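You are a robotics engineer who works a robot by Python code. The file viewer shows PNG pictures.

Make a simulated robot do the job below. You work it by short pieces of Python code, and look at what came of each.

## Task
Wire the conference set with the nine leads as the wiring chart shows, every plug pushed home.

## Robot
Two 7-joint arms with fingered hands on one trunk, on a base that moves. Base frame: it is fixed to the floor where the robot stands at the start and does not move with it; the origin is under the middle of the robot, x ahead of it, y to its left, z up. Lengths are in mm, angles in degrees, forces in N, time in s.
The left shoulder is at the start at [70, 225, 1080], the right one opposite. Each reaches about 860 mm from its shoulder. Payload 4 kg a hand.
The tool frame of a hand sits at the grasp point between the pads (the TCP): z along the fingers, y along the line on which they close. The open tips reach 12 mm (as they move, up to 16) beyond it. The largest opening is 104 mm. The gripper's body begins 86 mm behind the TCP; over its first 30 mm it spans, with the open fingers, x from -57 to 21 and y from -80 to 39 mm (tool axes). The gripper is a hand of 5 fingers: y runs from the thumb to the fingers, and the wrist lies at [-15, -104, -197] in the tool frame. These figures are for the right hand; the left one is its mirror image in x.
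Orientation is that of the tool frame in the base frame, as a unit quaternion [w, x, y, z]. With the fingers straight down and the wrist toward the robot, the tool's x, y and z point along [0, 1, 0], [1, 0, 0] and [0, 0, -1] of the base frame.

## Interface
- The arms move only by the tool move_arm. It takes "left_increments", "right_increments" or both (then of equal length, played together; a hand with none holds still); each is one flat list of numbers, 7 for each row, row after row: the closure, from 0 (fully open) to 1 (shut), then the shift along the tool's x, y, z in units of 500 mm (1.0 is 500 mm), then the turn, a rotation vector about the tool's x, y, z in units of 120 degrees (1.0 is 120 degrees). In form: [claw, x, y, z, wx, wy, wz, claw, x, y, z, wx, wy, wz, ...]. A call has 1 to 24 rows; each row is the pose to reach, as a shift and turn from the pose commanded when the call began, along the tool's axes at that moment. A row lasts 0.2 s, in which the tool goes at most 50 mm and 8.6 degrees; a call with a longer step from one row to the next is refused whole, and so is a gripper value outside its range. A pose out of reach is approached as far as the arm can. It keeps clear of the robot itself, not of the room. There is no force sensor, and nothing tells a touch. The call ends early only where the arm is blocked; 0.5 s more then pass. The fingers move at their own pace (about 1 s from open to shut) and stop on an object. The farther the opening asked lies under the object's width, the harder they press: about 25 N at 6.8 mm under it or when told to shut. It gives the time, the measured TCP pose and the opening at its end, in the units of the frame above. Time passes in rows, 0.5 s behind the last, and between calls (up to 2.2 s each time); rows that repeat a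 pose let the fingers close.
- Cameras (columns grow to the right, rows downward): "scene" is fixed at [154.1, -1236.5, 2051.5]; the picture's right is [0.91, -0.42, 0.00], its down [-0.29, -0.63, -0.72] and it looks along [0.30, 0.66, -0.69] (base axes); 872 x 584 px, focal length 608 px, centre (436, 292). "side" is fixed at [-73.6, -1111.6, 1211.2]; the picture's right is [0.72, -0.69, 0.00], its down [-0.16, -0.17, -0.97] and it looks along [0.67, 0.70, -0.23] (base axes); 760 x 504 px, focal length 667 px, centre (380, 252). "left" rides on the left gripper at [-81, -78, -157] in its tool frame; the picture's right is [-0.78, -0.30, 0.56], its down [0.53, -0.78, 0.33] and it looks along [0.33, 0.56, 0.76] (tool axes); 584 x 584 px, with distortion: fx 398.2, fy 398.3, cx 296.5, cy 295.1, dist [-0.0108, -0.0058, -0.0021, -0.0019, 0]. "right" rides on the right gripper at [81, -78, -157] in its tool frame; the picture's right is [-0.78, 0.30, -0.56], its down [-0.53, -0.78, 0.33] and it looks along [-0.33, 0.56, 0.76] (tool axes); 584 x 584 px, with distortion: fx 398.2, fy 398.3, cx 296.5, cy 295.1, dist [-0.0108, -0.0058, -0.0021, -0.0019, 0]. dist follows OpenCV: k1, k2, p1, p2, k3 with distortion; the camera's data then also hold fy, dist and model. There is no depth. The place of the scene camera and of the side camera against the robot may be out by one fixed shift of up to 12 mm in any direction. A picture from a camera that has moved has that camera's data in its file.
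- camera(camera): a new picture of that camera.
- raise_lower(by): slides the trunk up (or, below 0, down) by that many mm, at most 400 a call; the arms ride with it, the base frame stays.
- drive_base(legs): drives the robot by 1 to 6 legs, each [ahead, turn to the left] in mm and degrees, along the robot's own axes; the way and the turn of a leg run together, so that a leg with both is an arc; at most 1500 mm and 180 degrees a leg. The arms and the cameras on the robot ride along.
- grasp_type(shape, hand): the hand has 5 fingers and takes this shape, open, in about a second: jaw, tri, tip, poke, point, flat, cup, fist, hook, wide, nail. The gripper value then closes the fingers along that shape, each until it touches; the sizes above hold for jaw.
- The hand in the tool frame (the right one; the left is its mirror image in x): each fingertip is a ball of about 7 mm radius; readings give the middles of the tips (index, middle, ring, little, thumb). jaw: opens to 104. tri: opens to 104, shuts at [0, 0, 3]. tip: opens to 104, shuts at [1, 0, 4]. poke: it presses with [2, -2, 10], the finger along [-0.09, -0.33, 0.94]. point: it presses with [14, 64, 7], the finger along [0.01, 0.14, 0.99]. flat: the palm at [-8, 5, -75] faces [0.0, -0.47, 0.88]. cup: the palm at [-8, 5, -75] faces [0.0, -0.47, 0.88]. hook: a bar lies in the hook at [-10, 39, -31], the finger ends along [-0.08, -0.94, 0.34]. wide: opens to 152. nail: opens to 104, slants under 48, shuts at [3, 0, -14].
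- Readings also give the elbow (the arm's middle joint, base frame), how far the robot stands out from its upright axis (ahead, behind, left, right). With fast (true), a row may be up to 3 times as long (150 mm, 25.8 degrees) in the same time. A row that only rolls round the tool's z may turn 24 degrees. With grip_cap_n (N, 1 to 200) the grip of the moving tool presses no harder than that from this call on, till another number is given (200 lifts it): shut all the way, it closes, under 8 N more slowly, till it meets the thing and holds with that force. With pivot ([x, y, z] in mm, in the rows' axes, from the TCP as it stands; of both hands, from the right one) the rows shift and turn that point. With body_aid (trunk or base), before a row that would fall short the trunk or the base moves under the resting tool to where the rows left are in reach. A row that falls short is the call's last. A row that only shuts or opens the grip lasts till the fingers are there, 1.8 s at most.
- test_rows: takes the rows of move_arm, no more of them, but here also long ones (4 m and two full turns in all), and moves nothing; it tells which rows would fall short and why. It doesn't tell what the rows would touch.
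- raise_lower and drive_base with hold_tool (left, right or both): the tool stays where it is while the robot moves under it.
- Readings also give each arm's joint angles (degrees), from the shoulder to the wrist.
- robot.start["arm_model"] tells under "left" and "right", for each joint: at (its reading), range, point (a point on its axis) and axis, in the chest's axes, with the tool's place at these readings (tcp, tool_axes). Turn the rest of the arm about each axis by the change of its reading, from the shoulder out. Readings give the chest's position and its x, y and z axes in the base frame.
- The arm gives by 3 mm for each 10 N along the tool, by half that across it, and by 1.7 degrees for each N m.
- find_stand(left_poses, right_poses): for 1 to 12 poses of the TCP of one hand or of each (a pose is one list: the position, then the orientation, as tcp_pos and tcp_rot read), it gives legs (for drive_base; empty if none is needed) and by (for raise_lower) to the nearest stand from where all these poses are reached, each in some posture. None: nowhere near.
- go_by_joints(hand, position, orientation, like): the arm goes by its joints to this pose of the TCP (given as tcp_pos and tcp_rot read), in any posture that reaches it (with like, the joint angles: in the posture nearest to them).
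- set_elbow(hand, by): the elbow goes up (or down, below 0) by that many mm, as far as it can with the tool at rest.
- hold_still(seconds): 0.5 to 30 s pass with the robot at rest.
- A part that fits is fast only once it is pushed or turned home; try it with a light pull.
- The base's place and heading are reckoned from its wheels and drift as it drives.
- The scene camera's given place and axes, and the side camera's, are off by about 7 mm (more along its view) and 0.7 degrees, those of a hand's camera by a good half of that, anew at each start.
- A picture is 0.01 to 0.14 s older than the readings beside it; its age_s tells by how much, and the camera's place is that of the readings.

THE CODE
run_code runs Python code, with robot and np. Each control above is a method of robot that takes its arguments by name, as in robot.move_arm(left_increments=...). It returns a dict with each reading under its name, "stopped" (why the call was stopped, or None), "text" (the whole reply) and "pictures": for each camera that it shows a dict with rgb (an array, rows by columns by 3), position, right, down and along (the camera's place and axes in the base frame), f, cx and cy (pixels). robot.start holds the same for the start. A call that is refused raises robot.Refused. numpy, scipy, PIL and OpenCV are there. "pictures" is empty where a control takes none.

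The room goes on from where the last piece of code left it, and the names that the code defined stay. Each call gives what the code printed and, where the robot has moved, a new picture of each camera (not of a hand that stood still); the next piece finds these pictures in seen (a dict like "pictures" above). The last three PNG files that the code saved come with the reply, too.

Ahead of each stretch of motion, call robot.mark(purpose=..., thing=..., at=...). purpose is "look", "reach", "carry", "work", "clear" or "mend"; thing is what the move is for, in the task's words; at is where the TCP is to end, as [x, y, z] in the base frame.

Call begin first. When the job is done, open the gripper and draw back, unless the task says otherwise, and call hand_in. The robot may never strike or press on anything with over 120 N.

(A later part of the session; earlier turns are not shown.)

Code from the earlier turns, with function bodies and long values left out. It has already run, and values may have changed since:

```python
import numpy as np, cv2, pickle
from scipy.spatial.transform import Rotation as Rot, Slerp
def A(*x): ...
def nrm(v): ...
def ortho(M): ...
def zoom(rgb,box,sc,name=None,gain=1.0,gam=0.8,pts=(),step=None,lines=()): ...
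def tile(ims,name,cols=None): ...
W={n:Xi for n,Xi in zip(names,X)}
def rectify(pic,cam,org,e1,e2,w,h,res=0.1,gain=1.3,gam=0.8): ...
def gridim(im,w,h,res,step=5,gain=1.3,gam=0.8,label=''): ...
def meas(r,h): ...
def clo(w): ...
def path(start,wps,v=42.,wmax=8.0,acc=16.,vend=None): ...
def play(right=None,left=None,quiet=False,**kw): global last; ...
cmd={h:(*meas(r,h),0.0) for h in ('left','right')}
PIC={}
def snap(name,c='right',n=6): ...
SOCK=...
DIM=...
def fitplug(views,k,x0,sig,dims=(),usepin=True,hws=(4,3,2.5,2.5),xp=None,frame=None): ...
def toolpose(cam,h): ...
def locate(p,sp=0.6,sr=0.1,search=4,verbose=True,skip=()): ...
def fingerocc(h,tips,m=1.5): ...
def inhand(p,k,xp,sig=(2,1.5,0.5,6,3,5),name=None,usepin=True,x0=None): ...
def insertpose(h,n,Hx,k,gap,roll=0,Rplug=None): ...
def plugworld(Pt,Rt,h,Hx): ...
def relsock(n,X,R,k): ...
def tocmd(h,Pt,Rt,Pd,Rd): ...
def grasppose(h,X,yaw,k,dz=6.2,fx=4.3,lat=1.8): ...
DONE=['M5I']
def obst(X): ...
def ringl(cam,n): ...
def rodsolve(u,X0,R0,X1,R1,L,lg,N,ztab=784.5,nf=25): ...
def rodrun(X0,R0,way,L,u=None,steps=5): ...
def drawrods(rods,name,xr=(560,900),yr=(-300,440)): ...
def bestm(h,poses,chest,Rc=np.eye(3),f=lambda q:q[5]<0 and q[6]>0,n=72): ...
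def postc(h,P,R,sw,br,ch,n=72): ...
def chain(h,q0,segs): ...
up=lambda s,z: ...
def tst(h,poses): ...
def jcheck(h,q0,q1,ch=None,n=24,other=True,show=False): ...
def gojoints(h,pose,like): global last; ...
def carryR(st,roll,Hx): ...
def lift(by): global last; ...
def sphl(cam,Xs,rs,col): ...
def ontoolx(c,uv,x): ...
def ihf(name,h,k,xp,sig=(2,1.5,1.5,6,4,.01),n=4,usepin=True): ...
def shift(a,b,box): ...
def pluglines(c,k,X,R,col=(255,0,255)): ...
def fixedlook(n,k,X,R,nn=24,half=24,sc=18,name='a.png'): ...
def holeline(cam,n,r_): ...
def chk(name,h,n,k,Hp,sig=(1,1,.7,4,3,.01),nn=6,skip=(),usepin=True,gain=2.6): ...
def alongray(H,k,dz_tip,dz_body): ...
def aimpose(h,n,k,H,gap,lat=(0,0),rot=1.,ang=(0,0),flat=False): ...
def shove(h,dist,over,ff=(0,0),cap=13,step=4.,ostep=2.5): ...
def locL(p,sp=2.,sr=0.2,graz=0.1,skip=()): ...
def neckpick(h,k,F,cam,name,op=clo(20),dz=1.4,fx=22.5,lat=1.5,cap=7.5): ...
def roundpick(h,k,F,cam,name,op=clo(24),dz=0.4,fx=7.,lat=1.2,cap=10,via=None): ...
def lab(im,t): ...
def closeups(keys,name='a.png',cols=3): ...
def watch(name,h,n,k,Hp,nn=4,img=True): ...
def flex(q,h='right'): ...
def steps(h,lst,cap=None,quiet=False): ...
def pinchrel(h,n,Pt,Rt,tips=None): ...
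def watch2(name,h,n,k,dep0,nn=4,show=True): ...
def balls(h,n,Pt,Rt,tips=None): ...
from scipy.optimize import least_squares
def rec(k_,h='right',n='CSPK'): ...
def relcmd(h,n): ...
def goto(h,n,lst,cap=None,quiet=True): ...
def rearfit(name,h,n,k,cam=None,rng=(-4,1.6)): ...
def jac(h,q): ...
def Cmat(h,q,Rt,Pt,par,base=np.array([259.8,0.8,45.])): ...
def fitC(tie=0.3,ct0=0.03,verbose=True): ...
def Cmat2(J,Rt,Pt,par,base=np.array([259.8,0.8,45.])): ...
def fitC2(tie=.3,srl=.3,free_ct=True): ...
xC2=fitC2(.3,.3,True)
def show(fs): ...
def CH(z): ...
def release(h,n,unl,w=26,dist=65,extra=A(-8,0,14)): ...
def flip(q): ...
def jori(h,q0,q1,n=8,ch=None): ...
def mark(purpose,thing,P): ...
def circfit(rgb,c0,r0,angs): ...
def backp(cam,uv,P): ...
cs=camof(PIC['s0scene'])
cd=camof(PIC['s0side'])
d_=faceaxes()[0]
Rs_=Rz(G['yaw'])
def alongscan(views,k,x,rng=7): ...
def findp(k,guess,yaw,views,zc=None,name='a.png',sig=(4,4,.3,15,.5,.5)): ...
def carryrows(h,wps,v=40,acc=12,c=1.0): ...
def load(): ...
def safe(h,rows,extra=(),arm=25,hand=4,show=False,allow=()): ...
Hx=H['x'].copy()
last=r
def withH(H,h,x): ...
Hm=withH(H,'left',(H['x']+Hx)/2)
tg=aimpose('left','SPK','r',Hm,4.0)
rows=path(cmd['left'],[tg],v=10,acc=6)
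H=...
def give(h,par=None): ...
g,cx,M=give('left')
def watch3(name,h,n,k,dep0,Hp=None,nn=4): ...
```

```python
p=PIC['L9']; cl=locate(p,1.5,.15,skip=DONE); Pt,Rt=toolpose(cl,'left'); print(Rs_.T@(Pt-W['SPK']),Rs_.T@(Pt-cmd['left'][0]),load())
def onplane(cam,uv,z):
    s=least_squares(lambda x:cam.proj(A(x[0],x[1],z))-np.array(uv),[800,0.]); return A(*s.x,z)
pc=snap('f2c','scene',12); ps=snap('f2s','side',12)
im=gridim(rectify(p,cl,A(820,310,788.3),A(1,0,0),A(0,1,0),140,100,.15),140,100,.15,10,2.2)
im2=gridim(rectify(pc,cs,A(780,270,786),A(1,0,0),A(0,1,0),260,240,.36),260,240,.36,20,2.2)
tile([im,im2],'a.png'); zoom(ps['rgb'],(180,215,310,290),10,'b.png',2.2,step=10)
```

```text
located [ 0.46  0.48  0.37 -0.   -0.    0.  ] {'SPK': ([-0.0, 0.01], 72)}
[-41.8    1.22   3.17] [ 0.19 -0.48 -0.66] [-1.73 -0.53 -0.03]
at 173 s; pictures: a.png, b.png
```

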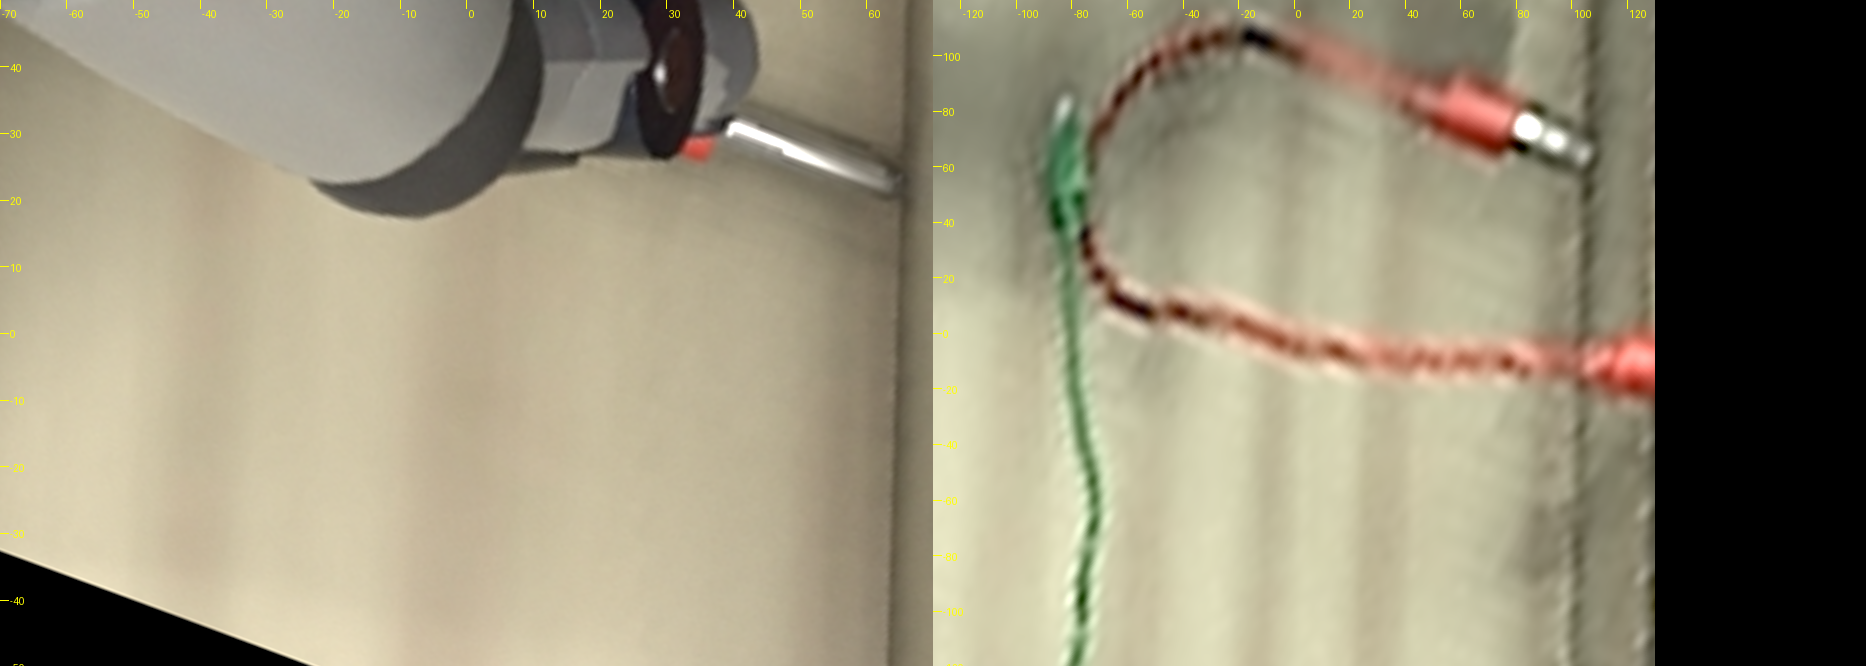

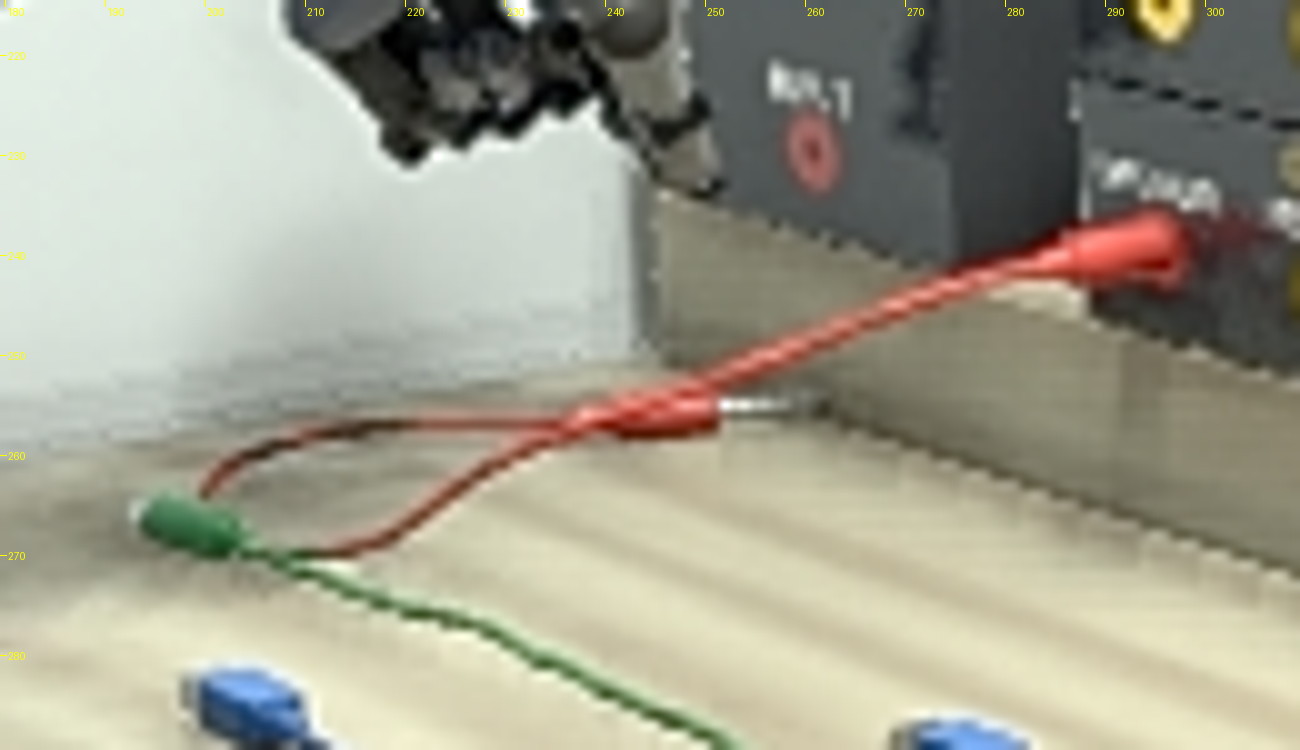

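```python
tip=onplane(cl,(364.5,394.5),788.3); b0=onplane(cl,(323,395.5),788.3); print(tip,b0)
yw=np.degrees(np.arctan2(*(tip-b0)[1::-1])); Xg=tip-nrm(tip-b0)*42.2; print(yw,Xg)
PgL,RgL=grasppose('left',Xg,yw,'r',0.4,7,1.2); Pc,Rc,_=tocmd('left',Pt,Rt,PgL+A(0,0,26),RgL)
rows=path(cmd['left'],[(Pc,Rc,clo(24))],v=20,acc=9)
safe('left',rows,[(Pc-A(0,0,26),Rc,1)],allow=('table',),show=True)
```

```text
[934.18  35.09 788.3 ] [834.36  51.01 788.3 ]
-9.063070489311665 [892.51  41.74 788.3 ]
   [843. 330. 858.] [ 18.  19. -15. 104. -20. -93. 106.] 0.0 [442. 325. 899.]
   [845. 316. 856.] [ 18.  17. -16. 103. -22. -94. 107.] 0.0 [445. 317. 898.]
   [848. 297. 853.] [ 19.  15. -18. 103. -24. -94. 108.] 0.0 [449. 307. 896.]
   [851. 277. 850.] [ 19.  14. -20. 101. -25. -94. 109.] 0.0 [452. 296. 895.]
   [854. 258. 847.] [ 20.  12. -22. 100. -27. -94. 111.] 0.0 [456. 285. 894.]
   [857. 238. 844.] [ 20.  10. -24.  99. -29. -94. 112.] 0.0 [460. 274. 894.]
   [860. 219. 842.] [ 21.   8. -25.  97. -30. -94. 113.] 0.0 [463. 262. 894.]
   [863. 199. 839.] [ 22.   6. -27.  95. -32. -94. 114.] 0.0 [467. 251. 894.]
   [865. 180. 836.] [ 22.   4. -29.  93. -33. -94. 116.] 0.0 [471. 239. 895.]
   [868. 160. 833.] [ 23.   2. -30.  91. -34. -94. 117.] 0.0 [474. 227. 897.]
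   [871. 141. 830.] [ 24.   0. -32.  89. -35. -93. 119.] 0.0 [478. 215. 899.]
   [874. 121. 827.] [ 25.  -2. -33.  86. -37. -93. 120.] 0.0 [482. 203. 901.]
   [877. 102. 824.] [ 26.  -4. -34.  83. -38. -93. 122.] 0.0 [486. 191. 905.]
   [880.  83. 821.] [ 27.  -6. -35.  80. -39. -92. 124.] 0.0 [490. 179. 909.]
   [883.  63. 818.] [ 28.  -8. -36.  76. -39. -91. 125.] 0.0 [494. 166. 913.]
   [885.  50. 816.] [ 29. -10. -37.  74. -40. -91. 127.] 0.0 [497. 157. 917.]
   [886.  45. 815.] [ 29. -10. -37.  73. -40. -91. 127.] 0.0 [498. 154. 918.]
   [886.  45. 789.] [ 28. -10. -37.  69. -41. -88. 130.] 0.0 [495. 154. 917.]
17 rows; err 0.0 margin 13 end 13 step 4 q [ 29. -10. -37.  73. -40. -91. 127.] elbow [498. 154. 918.] {('table', 'hand'): -3, ('plinth', 'hand'): -21, ('stack', 'hand'): -21, ('speaker', 'hand'): 15} other None | every row is in reach 
  NOT OK [(('plinth', 'hand'), -21), (('stack', 'hand'), -21)]
at 173 s; pictures: scene, side
```

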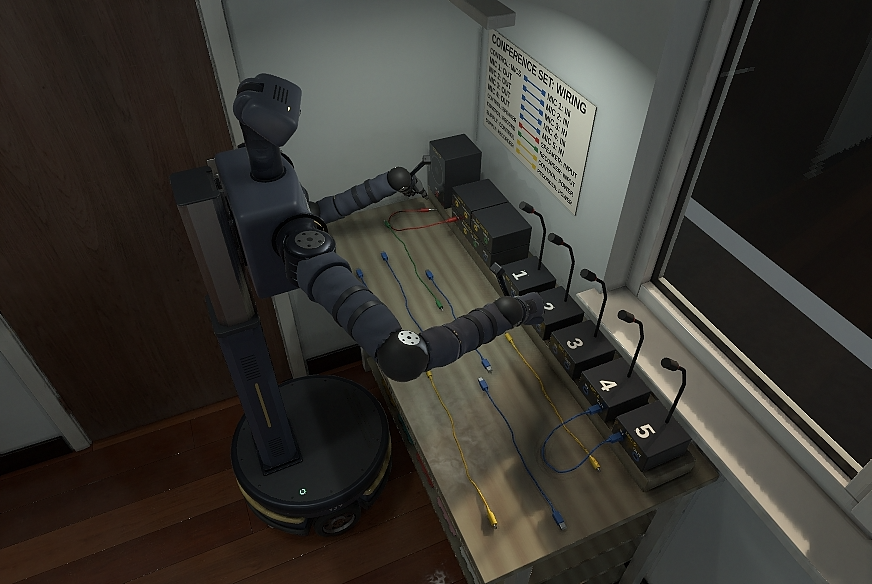

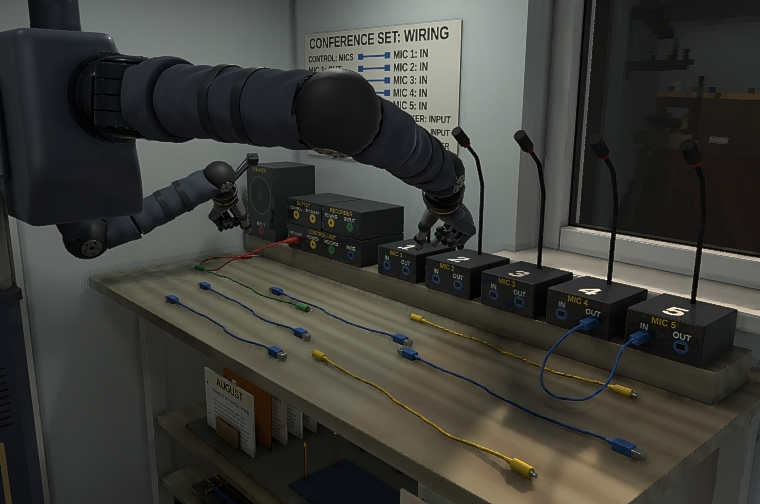

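```python
def backray(cam,uv):
    v=cam.R@A((uv[0]-cam.cx)/cam.f,(uv[1]-cam.cy)/cam.f,1.) if hasattr(cam,'cx') else None
    return v
def onplane(cam,uv,P0,nv=A(0,0,1)):
    a=nrm(np.cross(nv,[0.3,1,0.2])); b=np.cross(nv,a)
    s=least_squares(lambda x:cam.proj(P0+a*x[0]+b*x[1])-np.array(uv),[0,0.]); return P0+a*s.x[0]+b*s.x[1]
tip=onplane(cl,(364.5,394.5),A(880,330,788.3)); b0=onplane(cl,(323,395.5),A(860,340,788.3)); print(tip,b0)
yw=np.degrees(np.arctan2(*(tip-b0)[1::-1])); Xg=tip-nrm(tip-b0)*42.2; print(yw,Xg)
PgL,RgL=grasppose('left',Xg,yw,'r',0.4,7,1.2); Pc,Rc,_=tocmd('left',Pt,Rt,PgL+A(0,0,26),RgL)
rows=path(cmd['left'],[(Pc,Rc,clo(24))],v=20,acc=9)
safe('left',rows,[(Pc-A(0,0,26),Rc,1)],allow=('table',),show=True)
```

```text
[884.59 331.92 788.3 ] [859.83 340.88 788.3 ]
-19.89194646644997 [844.91 346.28 788.3 ]
   [842. 336. 855.] [ 17.  20. -14. 104. -19. -91. 106.] 0.0 [436. 331. 899.]
   [841. 340. 845.] [ 14.  22. -13. 105. -16. -86. 105.] 0.0 [421. 343. 899.]
   [840. 345. 829.] [ 10.  25. -12. 105. -12. -78. 104.] 0.0 [400. 360. 900.]
   [839. 349. 819.] [  8.  27. -11. 104.  -9. -72. 102.] 0.0 [388. 372. 903.]
   [839. 350. 815.] [  7.  28. -11. 104.  -8. -69. 102.] 0.0 [384. 376. 904.]
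   [839. 350. 789.] [  6.  27. -12. 101. -10. -65. 104.] 0.0 [379. 370. 901.]
5 rows; err 0.0 margin 24 end 43 step 8 q [  7.  28. -11. 104.  -8. -69. 102.] elbow [384. 376. 904.] {('table', 'hand'): -3, ('plinth', 'hand'): 31, ('speaker', 'hand'): 31, ('wall', 'hand'): 28, ('wall', 'arm'): 18, ('handle', 'arm'): -8} other None | every row is in reach 
  NOT OK [(('wall', 'arm'), 18), (('handle', 'arm'), -8)]
at 173 s; pictures: scene, side
```

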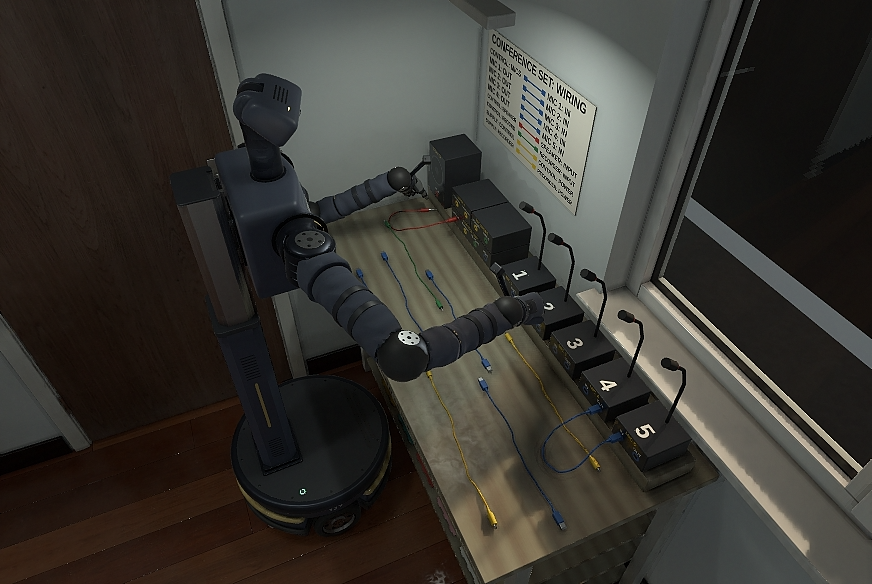

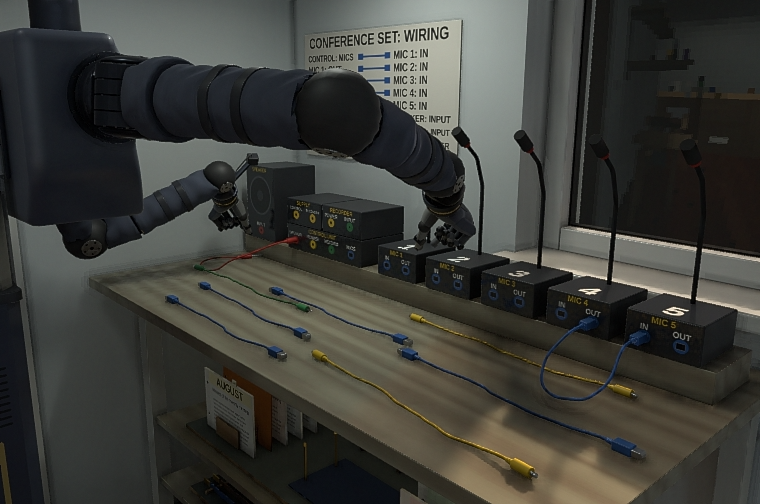

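```python
mark('mend','red lead, second plug (fallen)',PgL)
r=robot.set_elbow(hand='left',by=-12); last=r; print(r['stopped'],r['left_elbow'],meas(r,'left')[0]-cmd['left'][0])
if safe('left',rows,[(Pc-A(0,0,26),Rc,1)],allow=('table',),show=True):
    play(left=rows)
    p=snap('L10','left',5); cl=locate(p,1.5,.15,skip=DONE); Pt,Rt=toolpose(cl,'left'); print(Pt-PgL,last['left_fingertips'])
    vw=[(p,cl,fingerocc('left',last['left_fingertips']))]
    F=findp('r',Xg,yw,vw,name=None); F2=fitplug(vw,'r',F['x'],(3,3,2,5,4,.01),usepin=True); print(F2['x'],F2['sd'])
    tile(F['ims']+[zoom(p['rgb'],(250,310,420,450),4,None,2.6,step=10)],'a.png')
```

```text
None [437.1, 303.2, 892.8] [-0.28 -0.52 -1.15]
   [842. 336. 855.] [ 15.  15. -10. 104. -23. -90. 101.] 0.0 [433. 307. 890.]
   [841. 340. 845.] [ 13.  17.  -9. 105. -20. -84. 100.] 0.0 [418. 318. 889.]
   [840. 345. 829.] [  9.  20.  -8. 105. -15. -76.  98.] 0.0 [398. 335. 889.]
   [839. 349. 819.] [  7.  22.  -7. 104. -11. -71.  97.] 0.0 [385. 347. 891.]
   [839. 350. 815.] [  6.  23.  -7. 104. -10. -69.  97.] 0.0 [381. 351. 892.]
   [839. 350. 789.] [  5.  22.  -7. 101. -12. -64.  98.] 0.0 [376. 347. 889.]
5 rows; err 0.0 margin 25 end 43 step 8 q [  6.  23.  -7. 104. -10. -69.  97.] elbow [381. 351. 892.] {('table', 'hand'): -3, ('plinth', 'hand'): 31, ('speaker', 'hand'): 31, ('wall', 'hand'): 28, ('wall', 'arm'): 43, ('handle', 'arm'): 10} other None | every row is in reach 
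  NOT OK [(('handle', 'arm'), 10)]
at 175 s; pictures: scene, side
```

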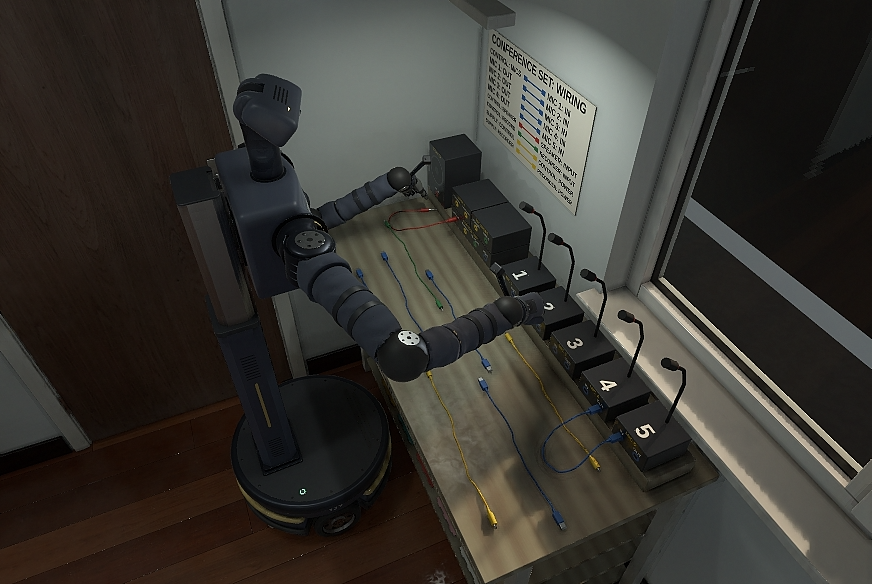

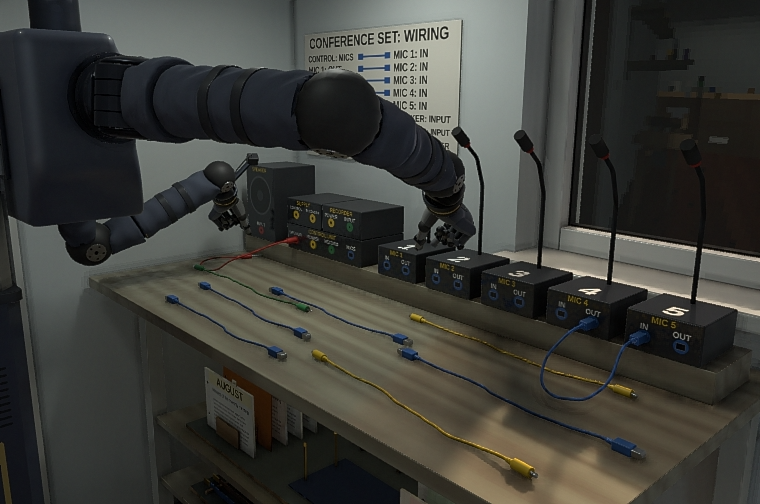

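```python
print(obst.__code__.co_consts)
gx=np.stack(np.meshgrid(np.arange(100,520,5.),np.arange(300,450,5.),np.arange(850,1200,5.)),-1).reshape(-1,3); dh=obst(gx)['handle']; ins=gx[dh<=0.01]; print(ins.min(0),ins.max(0))
a=PIC['s0scene']['rgb']; b=PIC['s0side']['rgb']
c=cs.proj((ins.min(0)+ins.max(0))/2); print(c,cd.proj((ins.min(0)+ins.max(0))/2))
tile([zoom(a,(c[0]-70,c[1]-70,c[0]+70,c[1]+70),5,None,2.2,step=10,pts=[tuple(c)]),zoom(b,(0,60,200,320),3,None,2.2,step=20)],'a.png')
```

```text
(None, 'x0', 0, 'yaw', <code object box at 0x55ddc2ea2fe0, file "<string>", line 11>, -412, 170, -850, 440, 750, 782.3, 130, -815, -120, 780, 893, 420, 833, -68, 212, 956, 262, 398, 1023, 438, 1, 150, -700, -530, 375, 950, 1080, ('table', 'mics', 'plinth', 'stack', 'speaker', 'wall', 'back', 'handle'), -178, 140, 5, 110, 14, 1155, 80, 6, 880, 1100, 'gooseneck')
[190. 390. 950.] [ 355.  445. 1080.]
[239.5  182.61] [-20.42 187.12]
at 175 s; pictures: a.png
```

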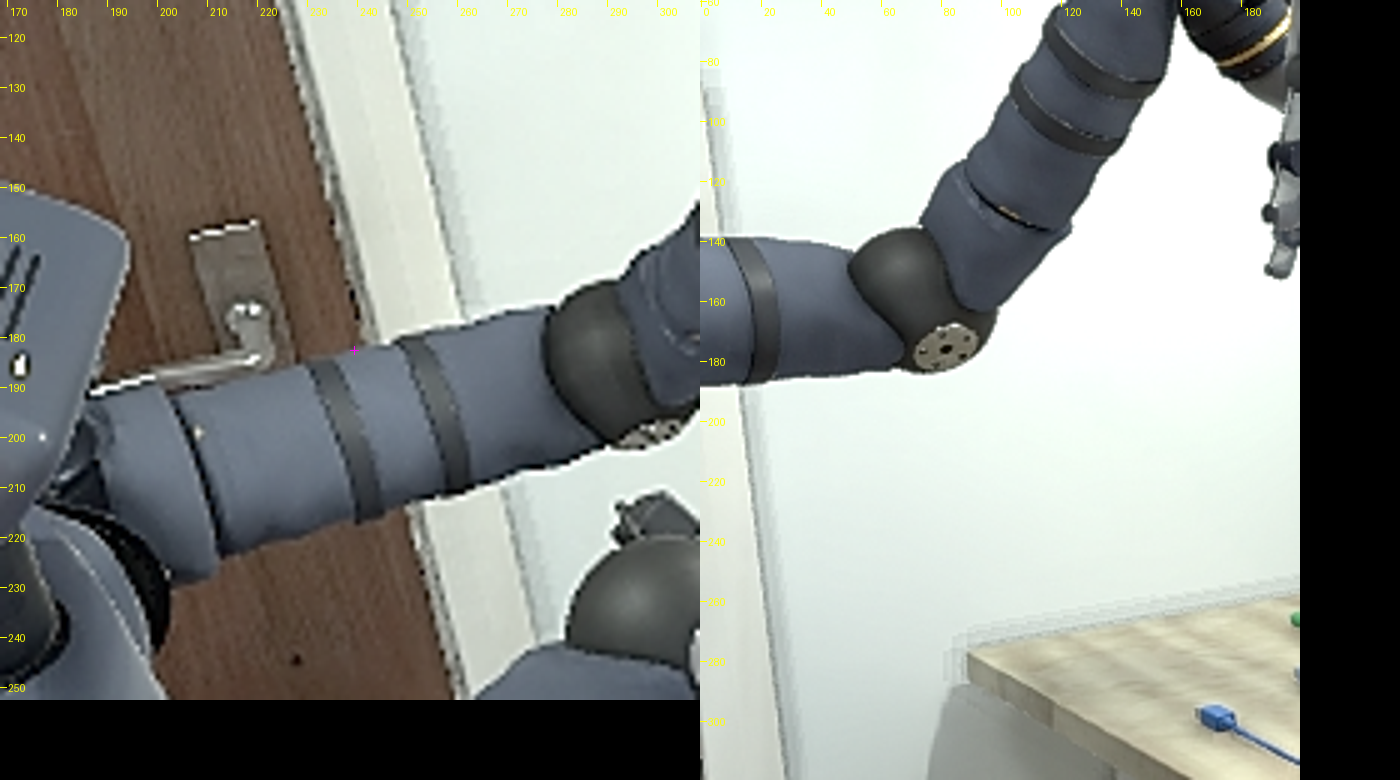

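```python
for nm,uv,y in [('handle root',(218,174),438),('handle bend',(221,183.5),385),('handle bend',(221,183.5),370),('frame L',(238,165),425),('frame R',(258,165),425),('frame R low',(273,225),425),('plate top',(220,157),435)]:
    print(nm,onplane(cs,uv,A(250,y,1000),A(0,1,0)))
print(onplane(cd,(27,300),A(350,425,700),A(0,1,0)),onplane(cd,(5,100),A(350,425,1100),A(0,1,0)))
```

```text
handle root [ 220.63  438.   1047.19]
handle bend [ 219.17  385.   1046.35]
handle bend [ 218.54  370.   1055.58]
frame L [ 281.62  425.   1069.29]
frame R [ 337.9   425.   1054.55]
frame R low [341.5  425.   828.36]
plate top [ 238.93  435.   1101.6 ]
[335.7  425.   760.44] [ 341.07  425.   1186.57]
at 175 s; pictures: none, as the robot has not moved
```

```python
_obst0=obst
def _box(X,lo,hi):
    q=np.maximum(np.array(lo)-X,X-np.array(hi)); return np.linalg.norm(np.maximum(q,0),axis=1)+np.minimum(q.max(1),0)
def obst(X):
    o=_obst0(X); o['handle']=np.minimum(_box(X,(80,368,1025),(245,440,1070)),_box(X,(270,418,0),(346,440,2000))); return o
if safe('left',rows,[(Pc-A(0,0,26),Rc,1)],allow=('table',)):
    play(left=rows)
    p=snap('L10','left',5); cl=locate(p,1.5,.15,skip=DONE); Pt,Rt=toolpose(cl,'left'); print(Pt-PgL,last['left_fingertips'])
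    vw=[(p,cl,fingerocc('left',last['left_fingertips']))]
    F=findp('r',Xg,yw,vw,name=None); F2=fitplug(vw,'r',F['x'],(3,3,2,5,4,.01),usepin=True); print(F2['x'],F2['sd'])
    tile(F['ims']+[zoom(p['rgb'],(250,310,420,450),4,None,2.6,step=10)],'a.png')
```

```text
5 rows; err 0.0 margin 25 end 43 step 8 q [  6.  23.  -7. 104. -10. -69.  97.] elbow [381. 351. 892.] {('table', 'hand'): -3, ('plinth', 'hand'): 31, ('speaker', 'hand'): 31, ('wall', 'hand'): 28, ('wall', 'arm'): 43, ('handle', 'arm'): 17} other None | every row is in reach 
  NOT OK [(('handle', 'arm'), 17)]
at 175 s; pictures: scene, side
```

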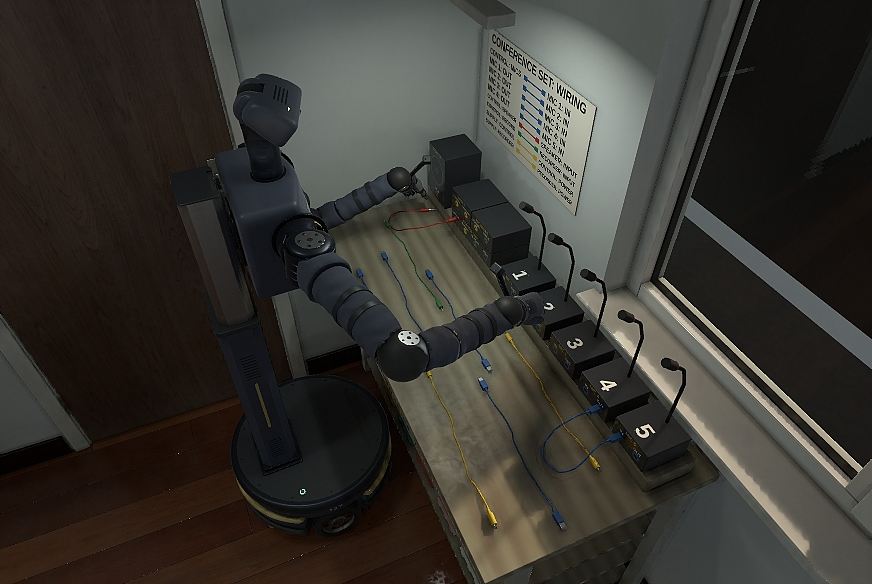

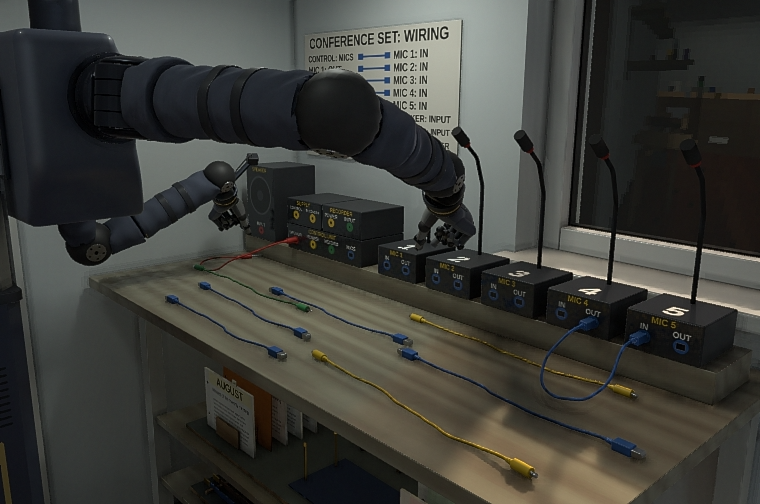

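```python
if safe('left',rows,[(Pc-A(0,0,26),Rc,1)],allow=('table',),arm=15):
    play(left=rows)
    p=snap('L10','left',5); cl=locate(p,1.5,.15,skip=DONE); Pt,Rt=toolpose(cl,'left'); print(Pt-PgL,last['left_fingertips'],load())
    vw=[(p,cl,fingerocc('left',last['left_fingertips']))]
    F=findp('r',Xg,yw,vw,name=None); F2=fitplug(vw,'r',F['x'],(3,3,2,5,4,.01),usepin=True); print(F2['x'],F2['sd'])
    tile(F['ims']+[zoom(p['rgb'],(250,310,420,450),4,None,2.6,step=10)],'a.png')
```

```text
5 rows; err 0.0 margin 25 end 43 step 8 q [  6.  23.  -7. 104. -10. -69.  97.] elbow [381. 351. 892.] {('table', 'hand'): -3, ('plinth', 'hand'): 31, ('speaker', 'hand'): 31, ('wall', 'hand'): 28, ('wall', 'arm'): 43, ('handle', 'arm'): 17} other None | every row is in reach 
l t176.1 [838.9 350.2 813.8] err [ 0.34 -0.08 -1.56] [-0.32 -0.05 -0.07] w 23.1 q [  6.  22.  -6. 104. -10. -69.  96.] el [378. 348. 890.] cz 1193.3
located [ 0.26 -0.66 -0.02  0.    0.   -0.  ] {'SPK': ([-0.0, -0.0], 72)}
[ 0.51 -0.42 25.91] [[-0.4, 19.0, 3.5], [7.4, -2.9, -47.0], [25.4, -6.8, -54.6], [35.9, -8.0, -61.5], [-0.5, -19.2, 3.1]] [-1.73 -0.53 -0.03]
plug [845.96 346.12 788.3  -19.82  -0.01  -0.  ] sd [0.16 0.14 0.3  0.95 0.5  0.5 ] mad 0.02
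  along -0.25 -> [845.95 346.19 788.3  -19.95  -0.02  -0.  ] mad 0.02
[845.92 346.08 788.2  -16.88  -1.98  -0.  ] [0.73 0.54 1.8  0.81 1.83 0.01]
at 176 s; pictures: scene, left, side, a.png
```

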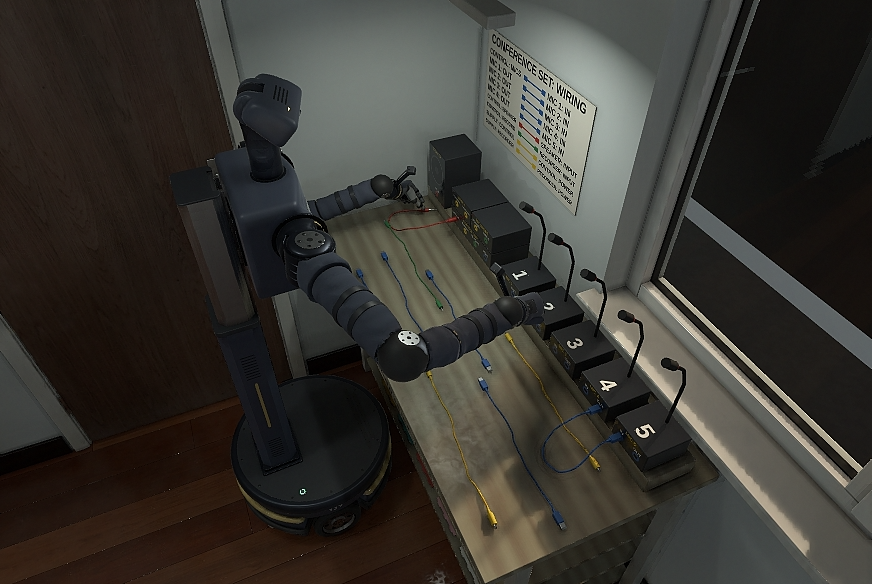

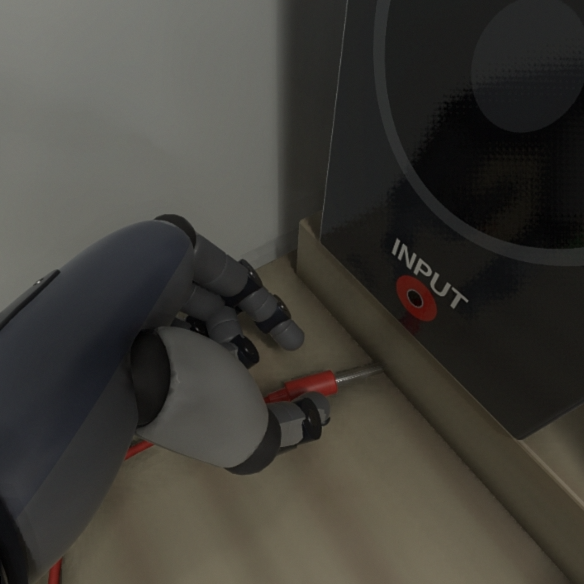

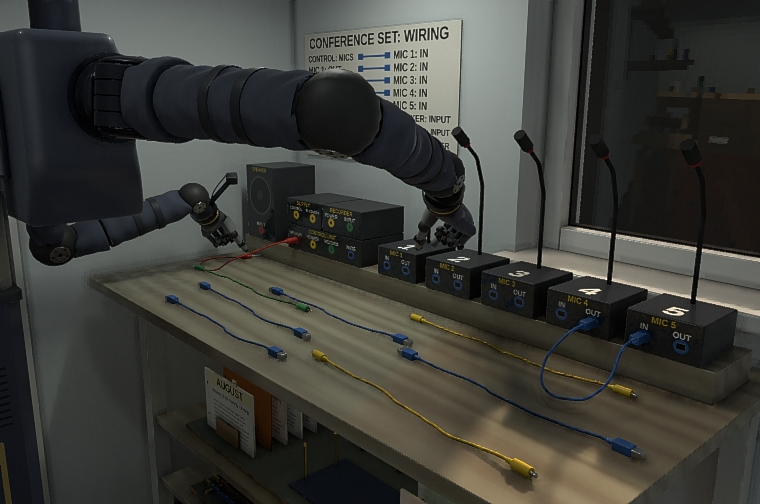

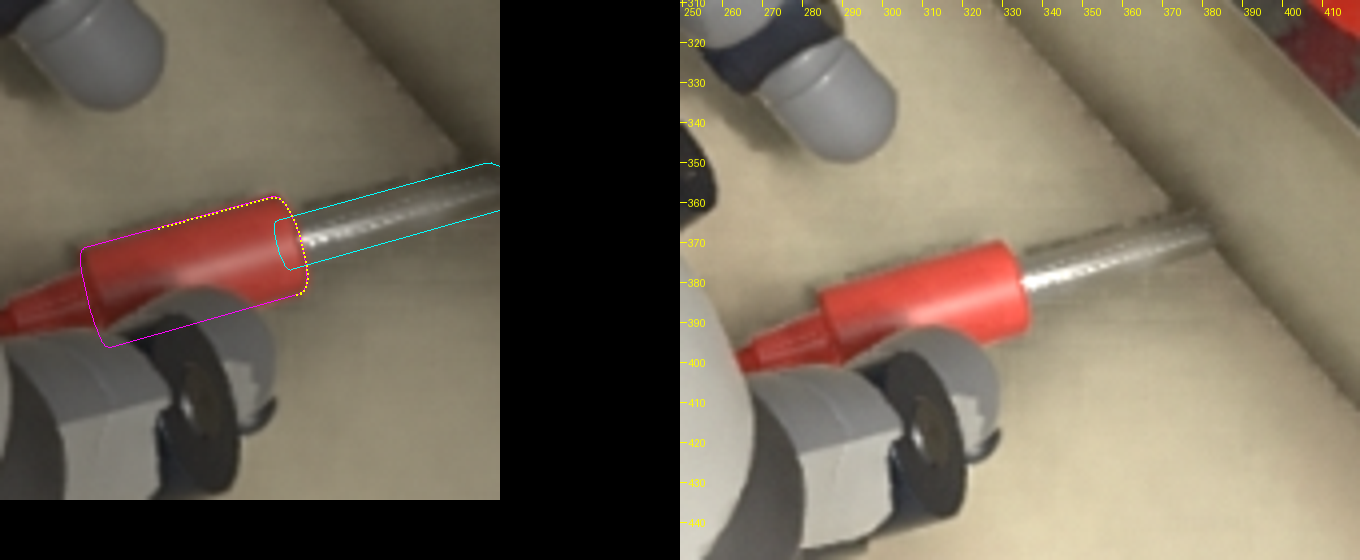

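```python
F['x'][3]=-19.
H=roundpick('left','r',F,cl,'L11',op=clo(24),lat=1.2,fx=4.8,dz=0.0)
print(load(),H['x'])
```

```text
l t177.9 [840.4 349.9 791.7] err [-0.71  0.11  2.65] [-0.1 -0.4  0.1] w 8.2 q [  5.  21.  -6. 101. -14. -65.  98.] el [378. 340. 884.] cz 1192.1
[-1.1, 11.6, 4.6] [-1.1, -14.2, 3.5]
located [ 0.38 -0.02  0.34 -0.    0.    0.  ] {'SPK': ([-0.0, 0.0], 72)}
true-target [-0.43  0.49  3.63]
in hand [ 5.31 -1.76 -3.2  -0.49 -0.08 -0.  ] sd [0.12 0.16 0.3  0.38 0.49 0.01] mad 0.06 84 tip [47.51 -2.12 -3.26]
[ 0.56 -3.96 -0.03] [ 5.31 -1.76 -3.2  -0.49 -0.08 -0.  ]
at 178 s; pictures: scene, left, side, a.png
```

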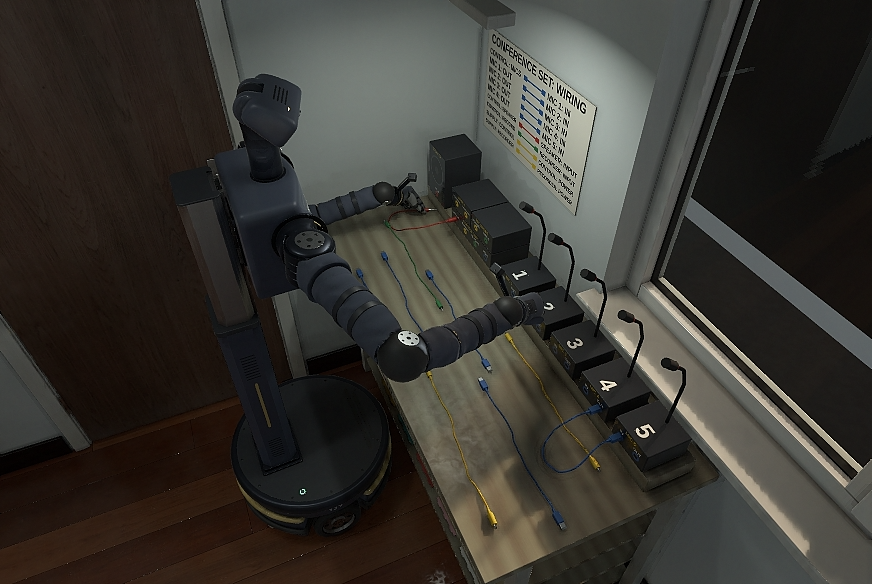

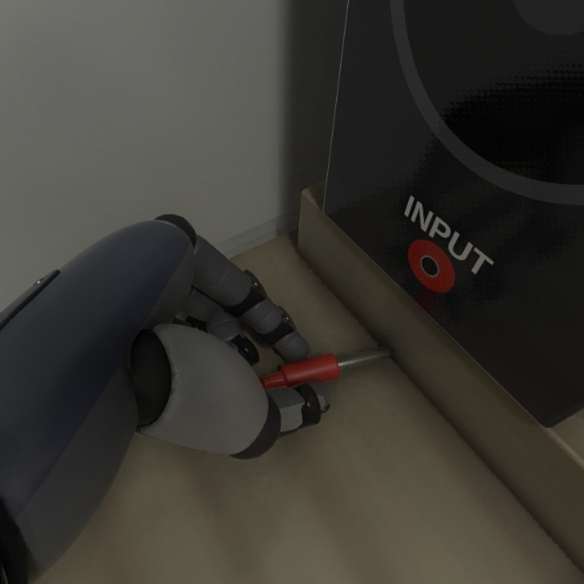

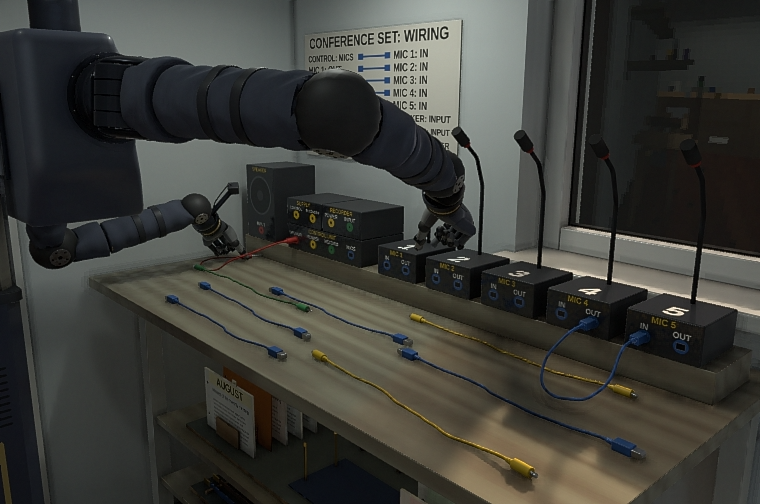

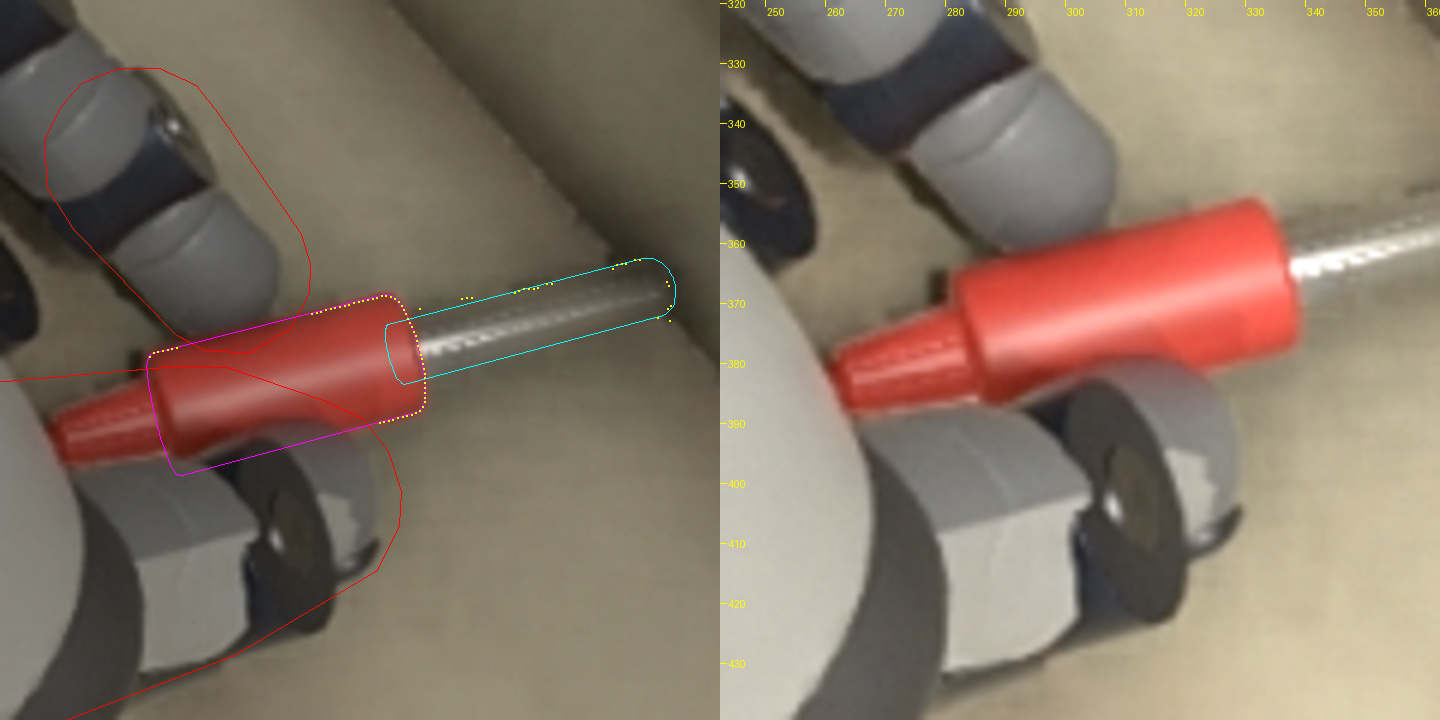

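```python
s=cmd['left']; mark('carry','red lead, second plug to SPEAKER INPUT',W['SPK']-d_*55)
Hx=np.array([5.0,-1.7,-3.7,-1,0,0]); Pd,Rd=insertpose('left','SPK',Hx,'r',9,0)
r0=[(s[0]+A(-x,0,z),s[1],1.) for x,z in ((0,1.3),(0,2.6),(0.2,3.8),(1.5,5),(4,7.5))]
rows=r0+path(r0[-1],[(s[0]+A(-11,-3,30),ortho(Rot.from_matrix(np.array([s[1],Rd])).mean([.7,.3]).as_matrix()),1.),(Pd,Rd,1.)],v=16,acc=7)
if safe('left',rows,allow=('table',),arm=15):
    play(left=rows,grip_cap_n=9)
    H=chk('L12','left','SPK','r',Hx,sig=(1.5,1,.5,4,3,.01)); print(load(),last['left_fingertips'][0],last['left_fingertips'][4])
    tile([H['im'],zoom(PIC['L12']['rgb'],(270,315,430,420),6,None,3,step=10)],'b.png')
```

```text
12 rows; err 0.0 margin 27 end 27 step 5 q [ 12.  12.  -8. 107. -29. -88. 105.] elbow [415. 289. 880.] {('table', 'hand'): -2, ('plinth', 'hand'): 28, ('speaker', 'hand'): 28, ('wall', 'hand'): 30, ('handle', 'arm'): 24} other None | every row is in reach 
l t180.8 [828.1 333.6 859. ] err [-0.15 -1.24  0.17] [ 0.11 -0.18  0.3 ] w 4.4 q [ 12.  11.  -8. 108. -30. -88. 105.] el [416. 286. 880.] cz 1192.5
located [ 0.1   0.24  0.15  0.   -0.    0.  ] {'SPK': ([-0.0, 0.0], 72)}
in hand [ 5.44 -1.9  -3.76 -0.76 -1.63  0.  ] sd [0.17 0.24 0.48 0.48 0.96 0.01] mad 0.06 135 tip [47.62 -2.46 -4.97]
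w 4.4 true-cmd [-0.6  -0.11  1.29] tip rel SPK (array([-9.14,  0.14,  0.3 ]), array([ 0.55, -1.28,  0.33]))
[-2.87 -0.53  0.54] [-1.3, 10.2, 4.9] [-2.6, -12.7, 2.8]
at 181 s; pictures: scene, left, side, b.png
```

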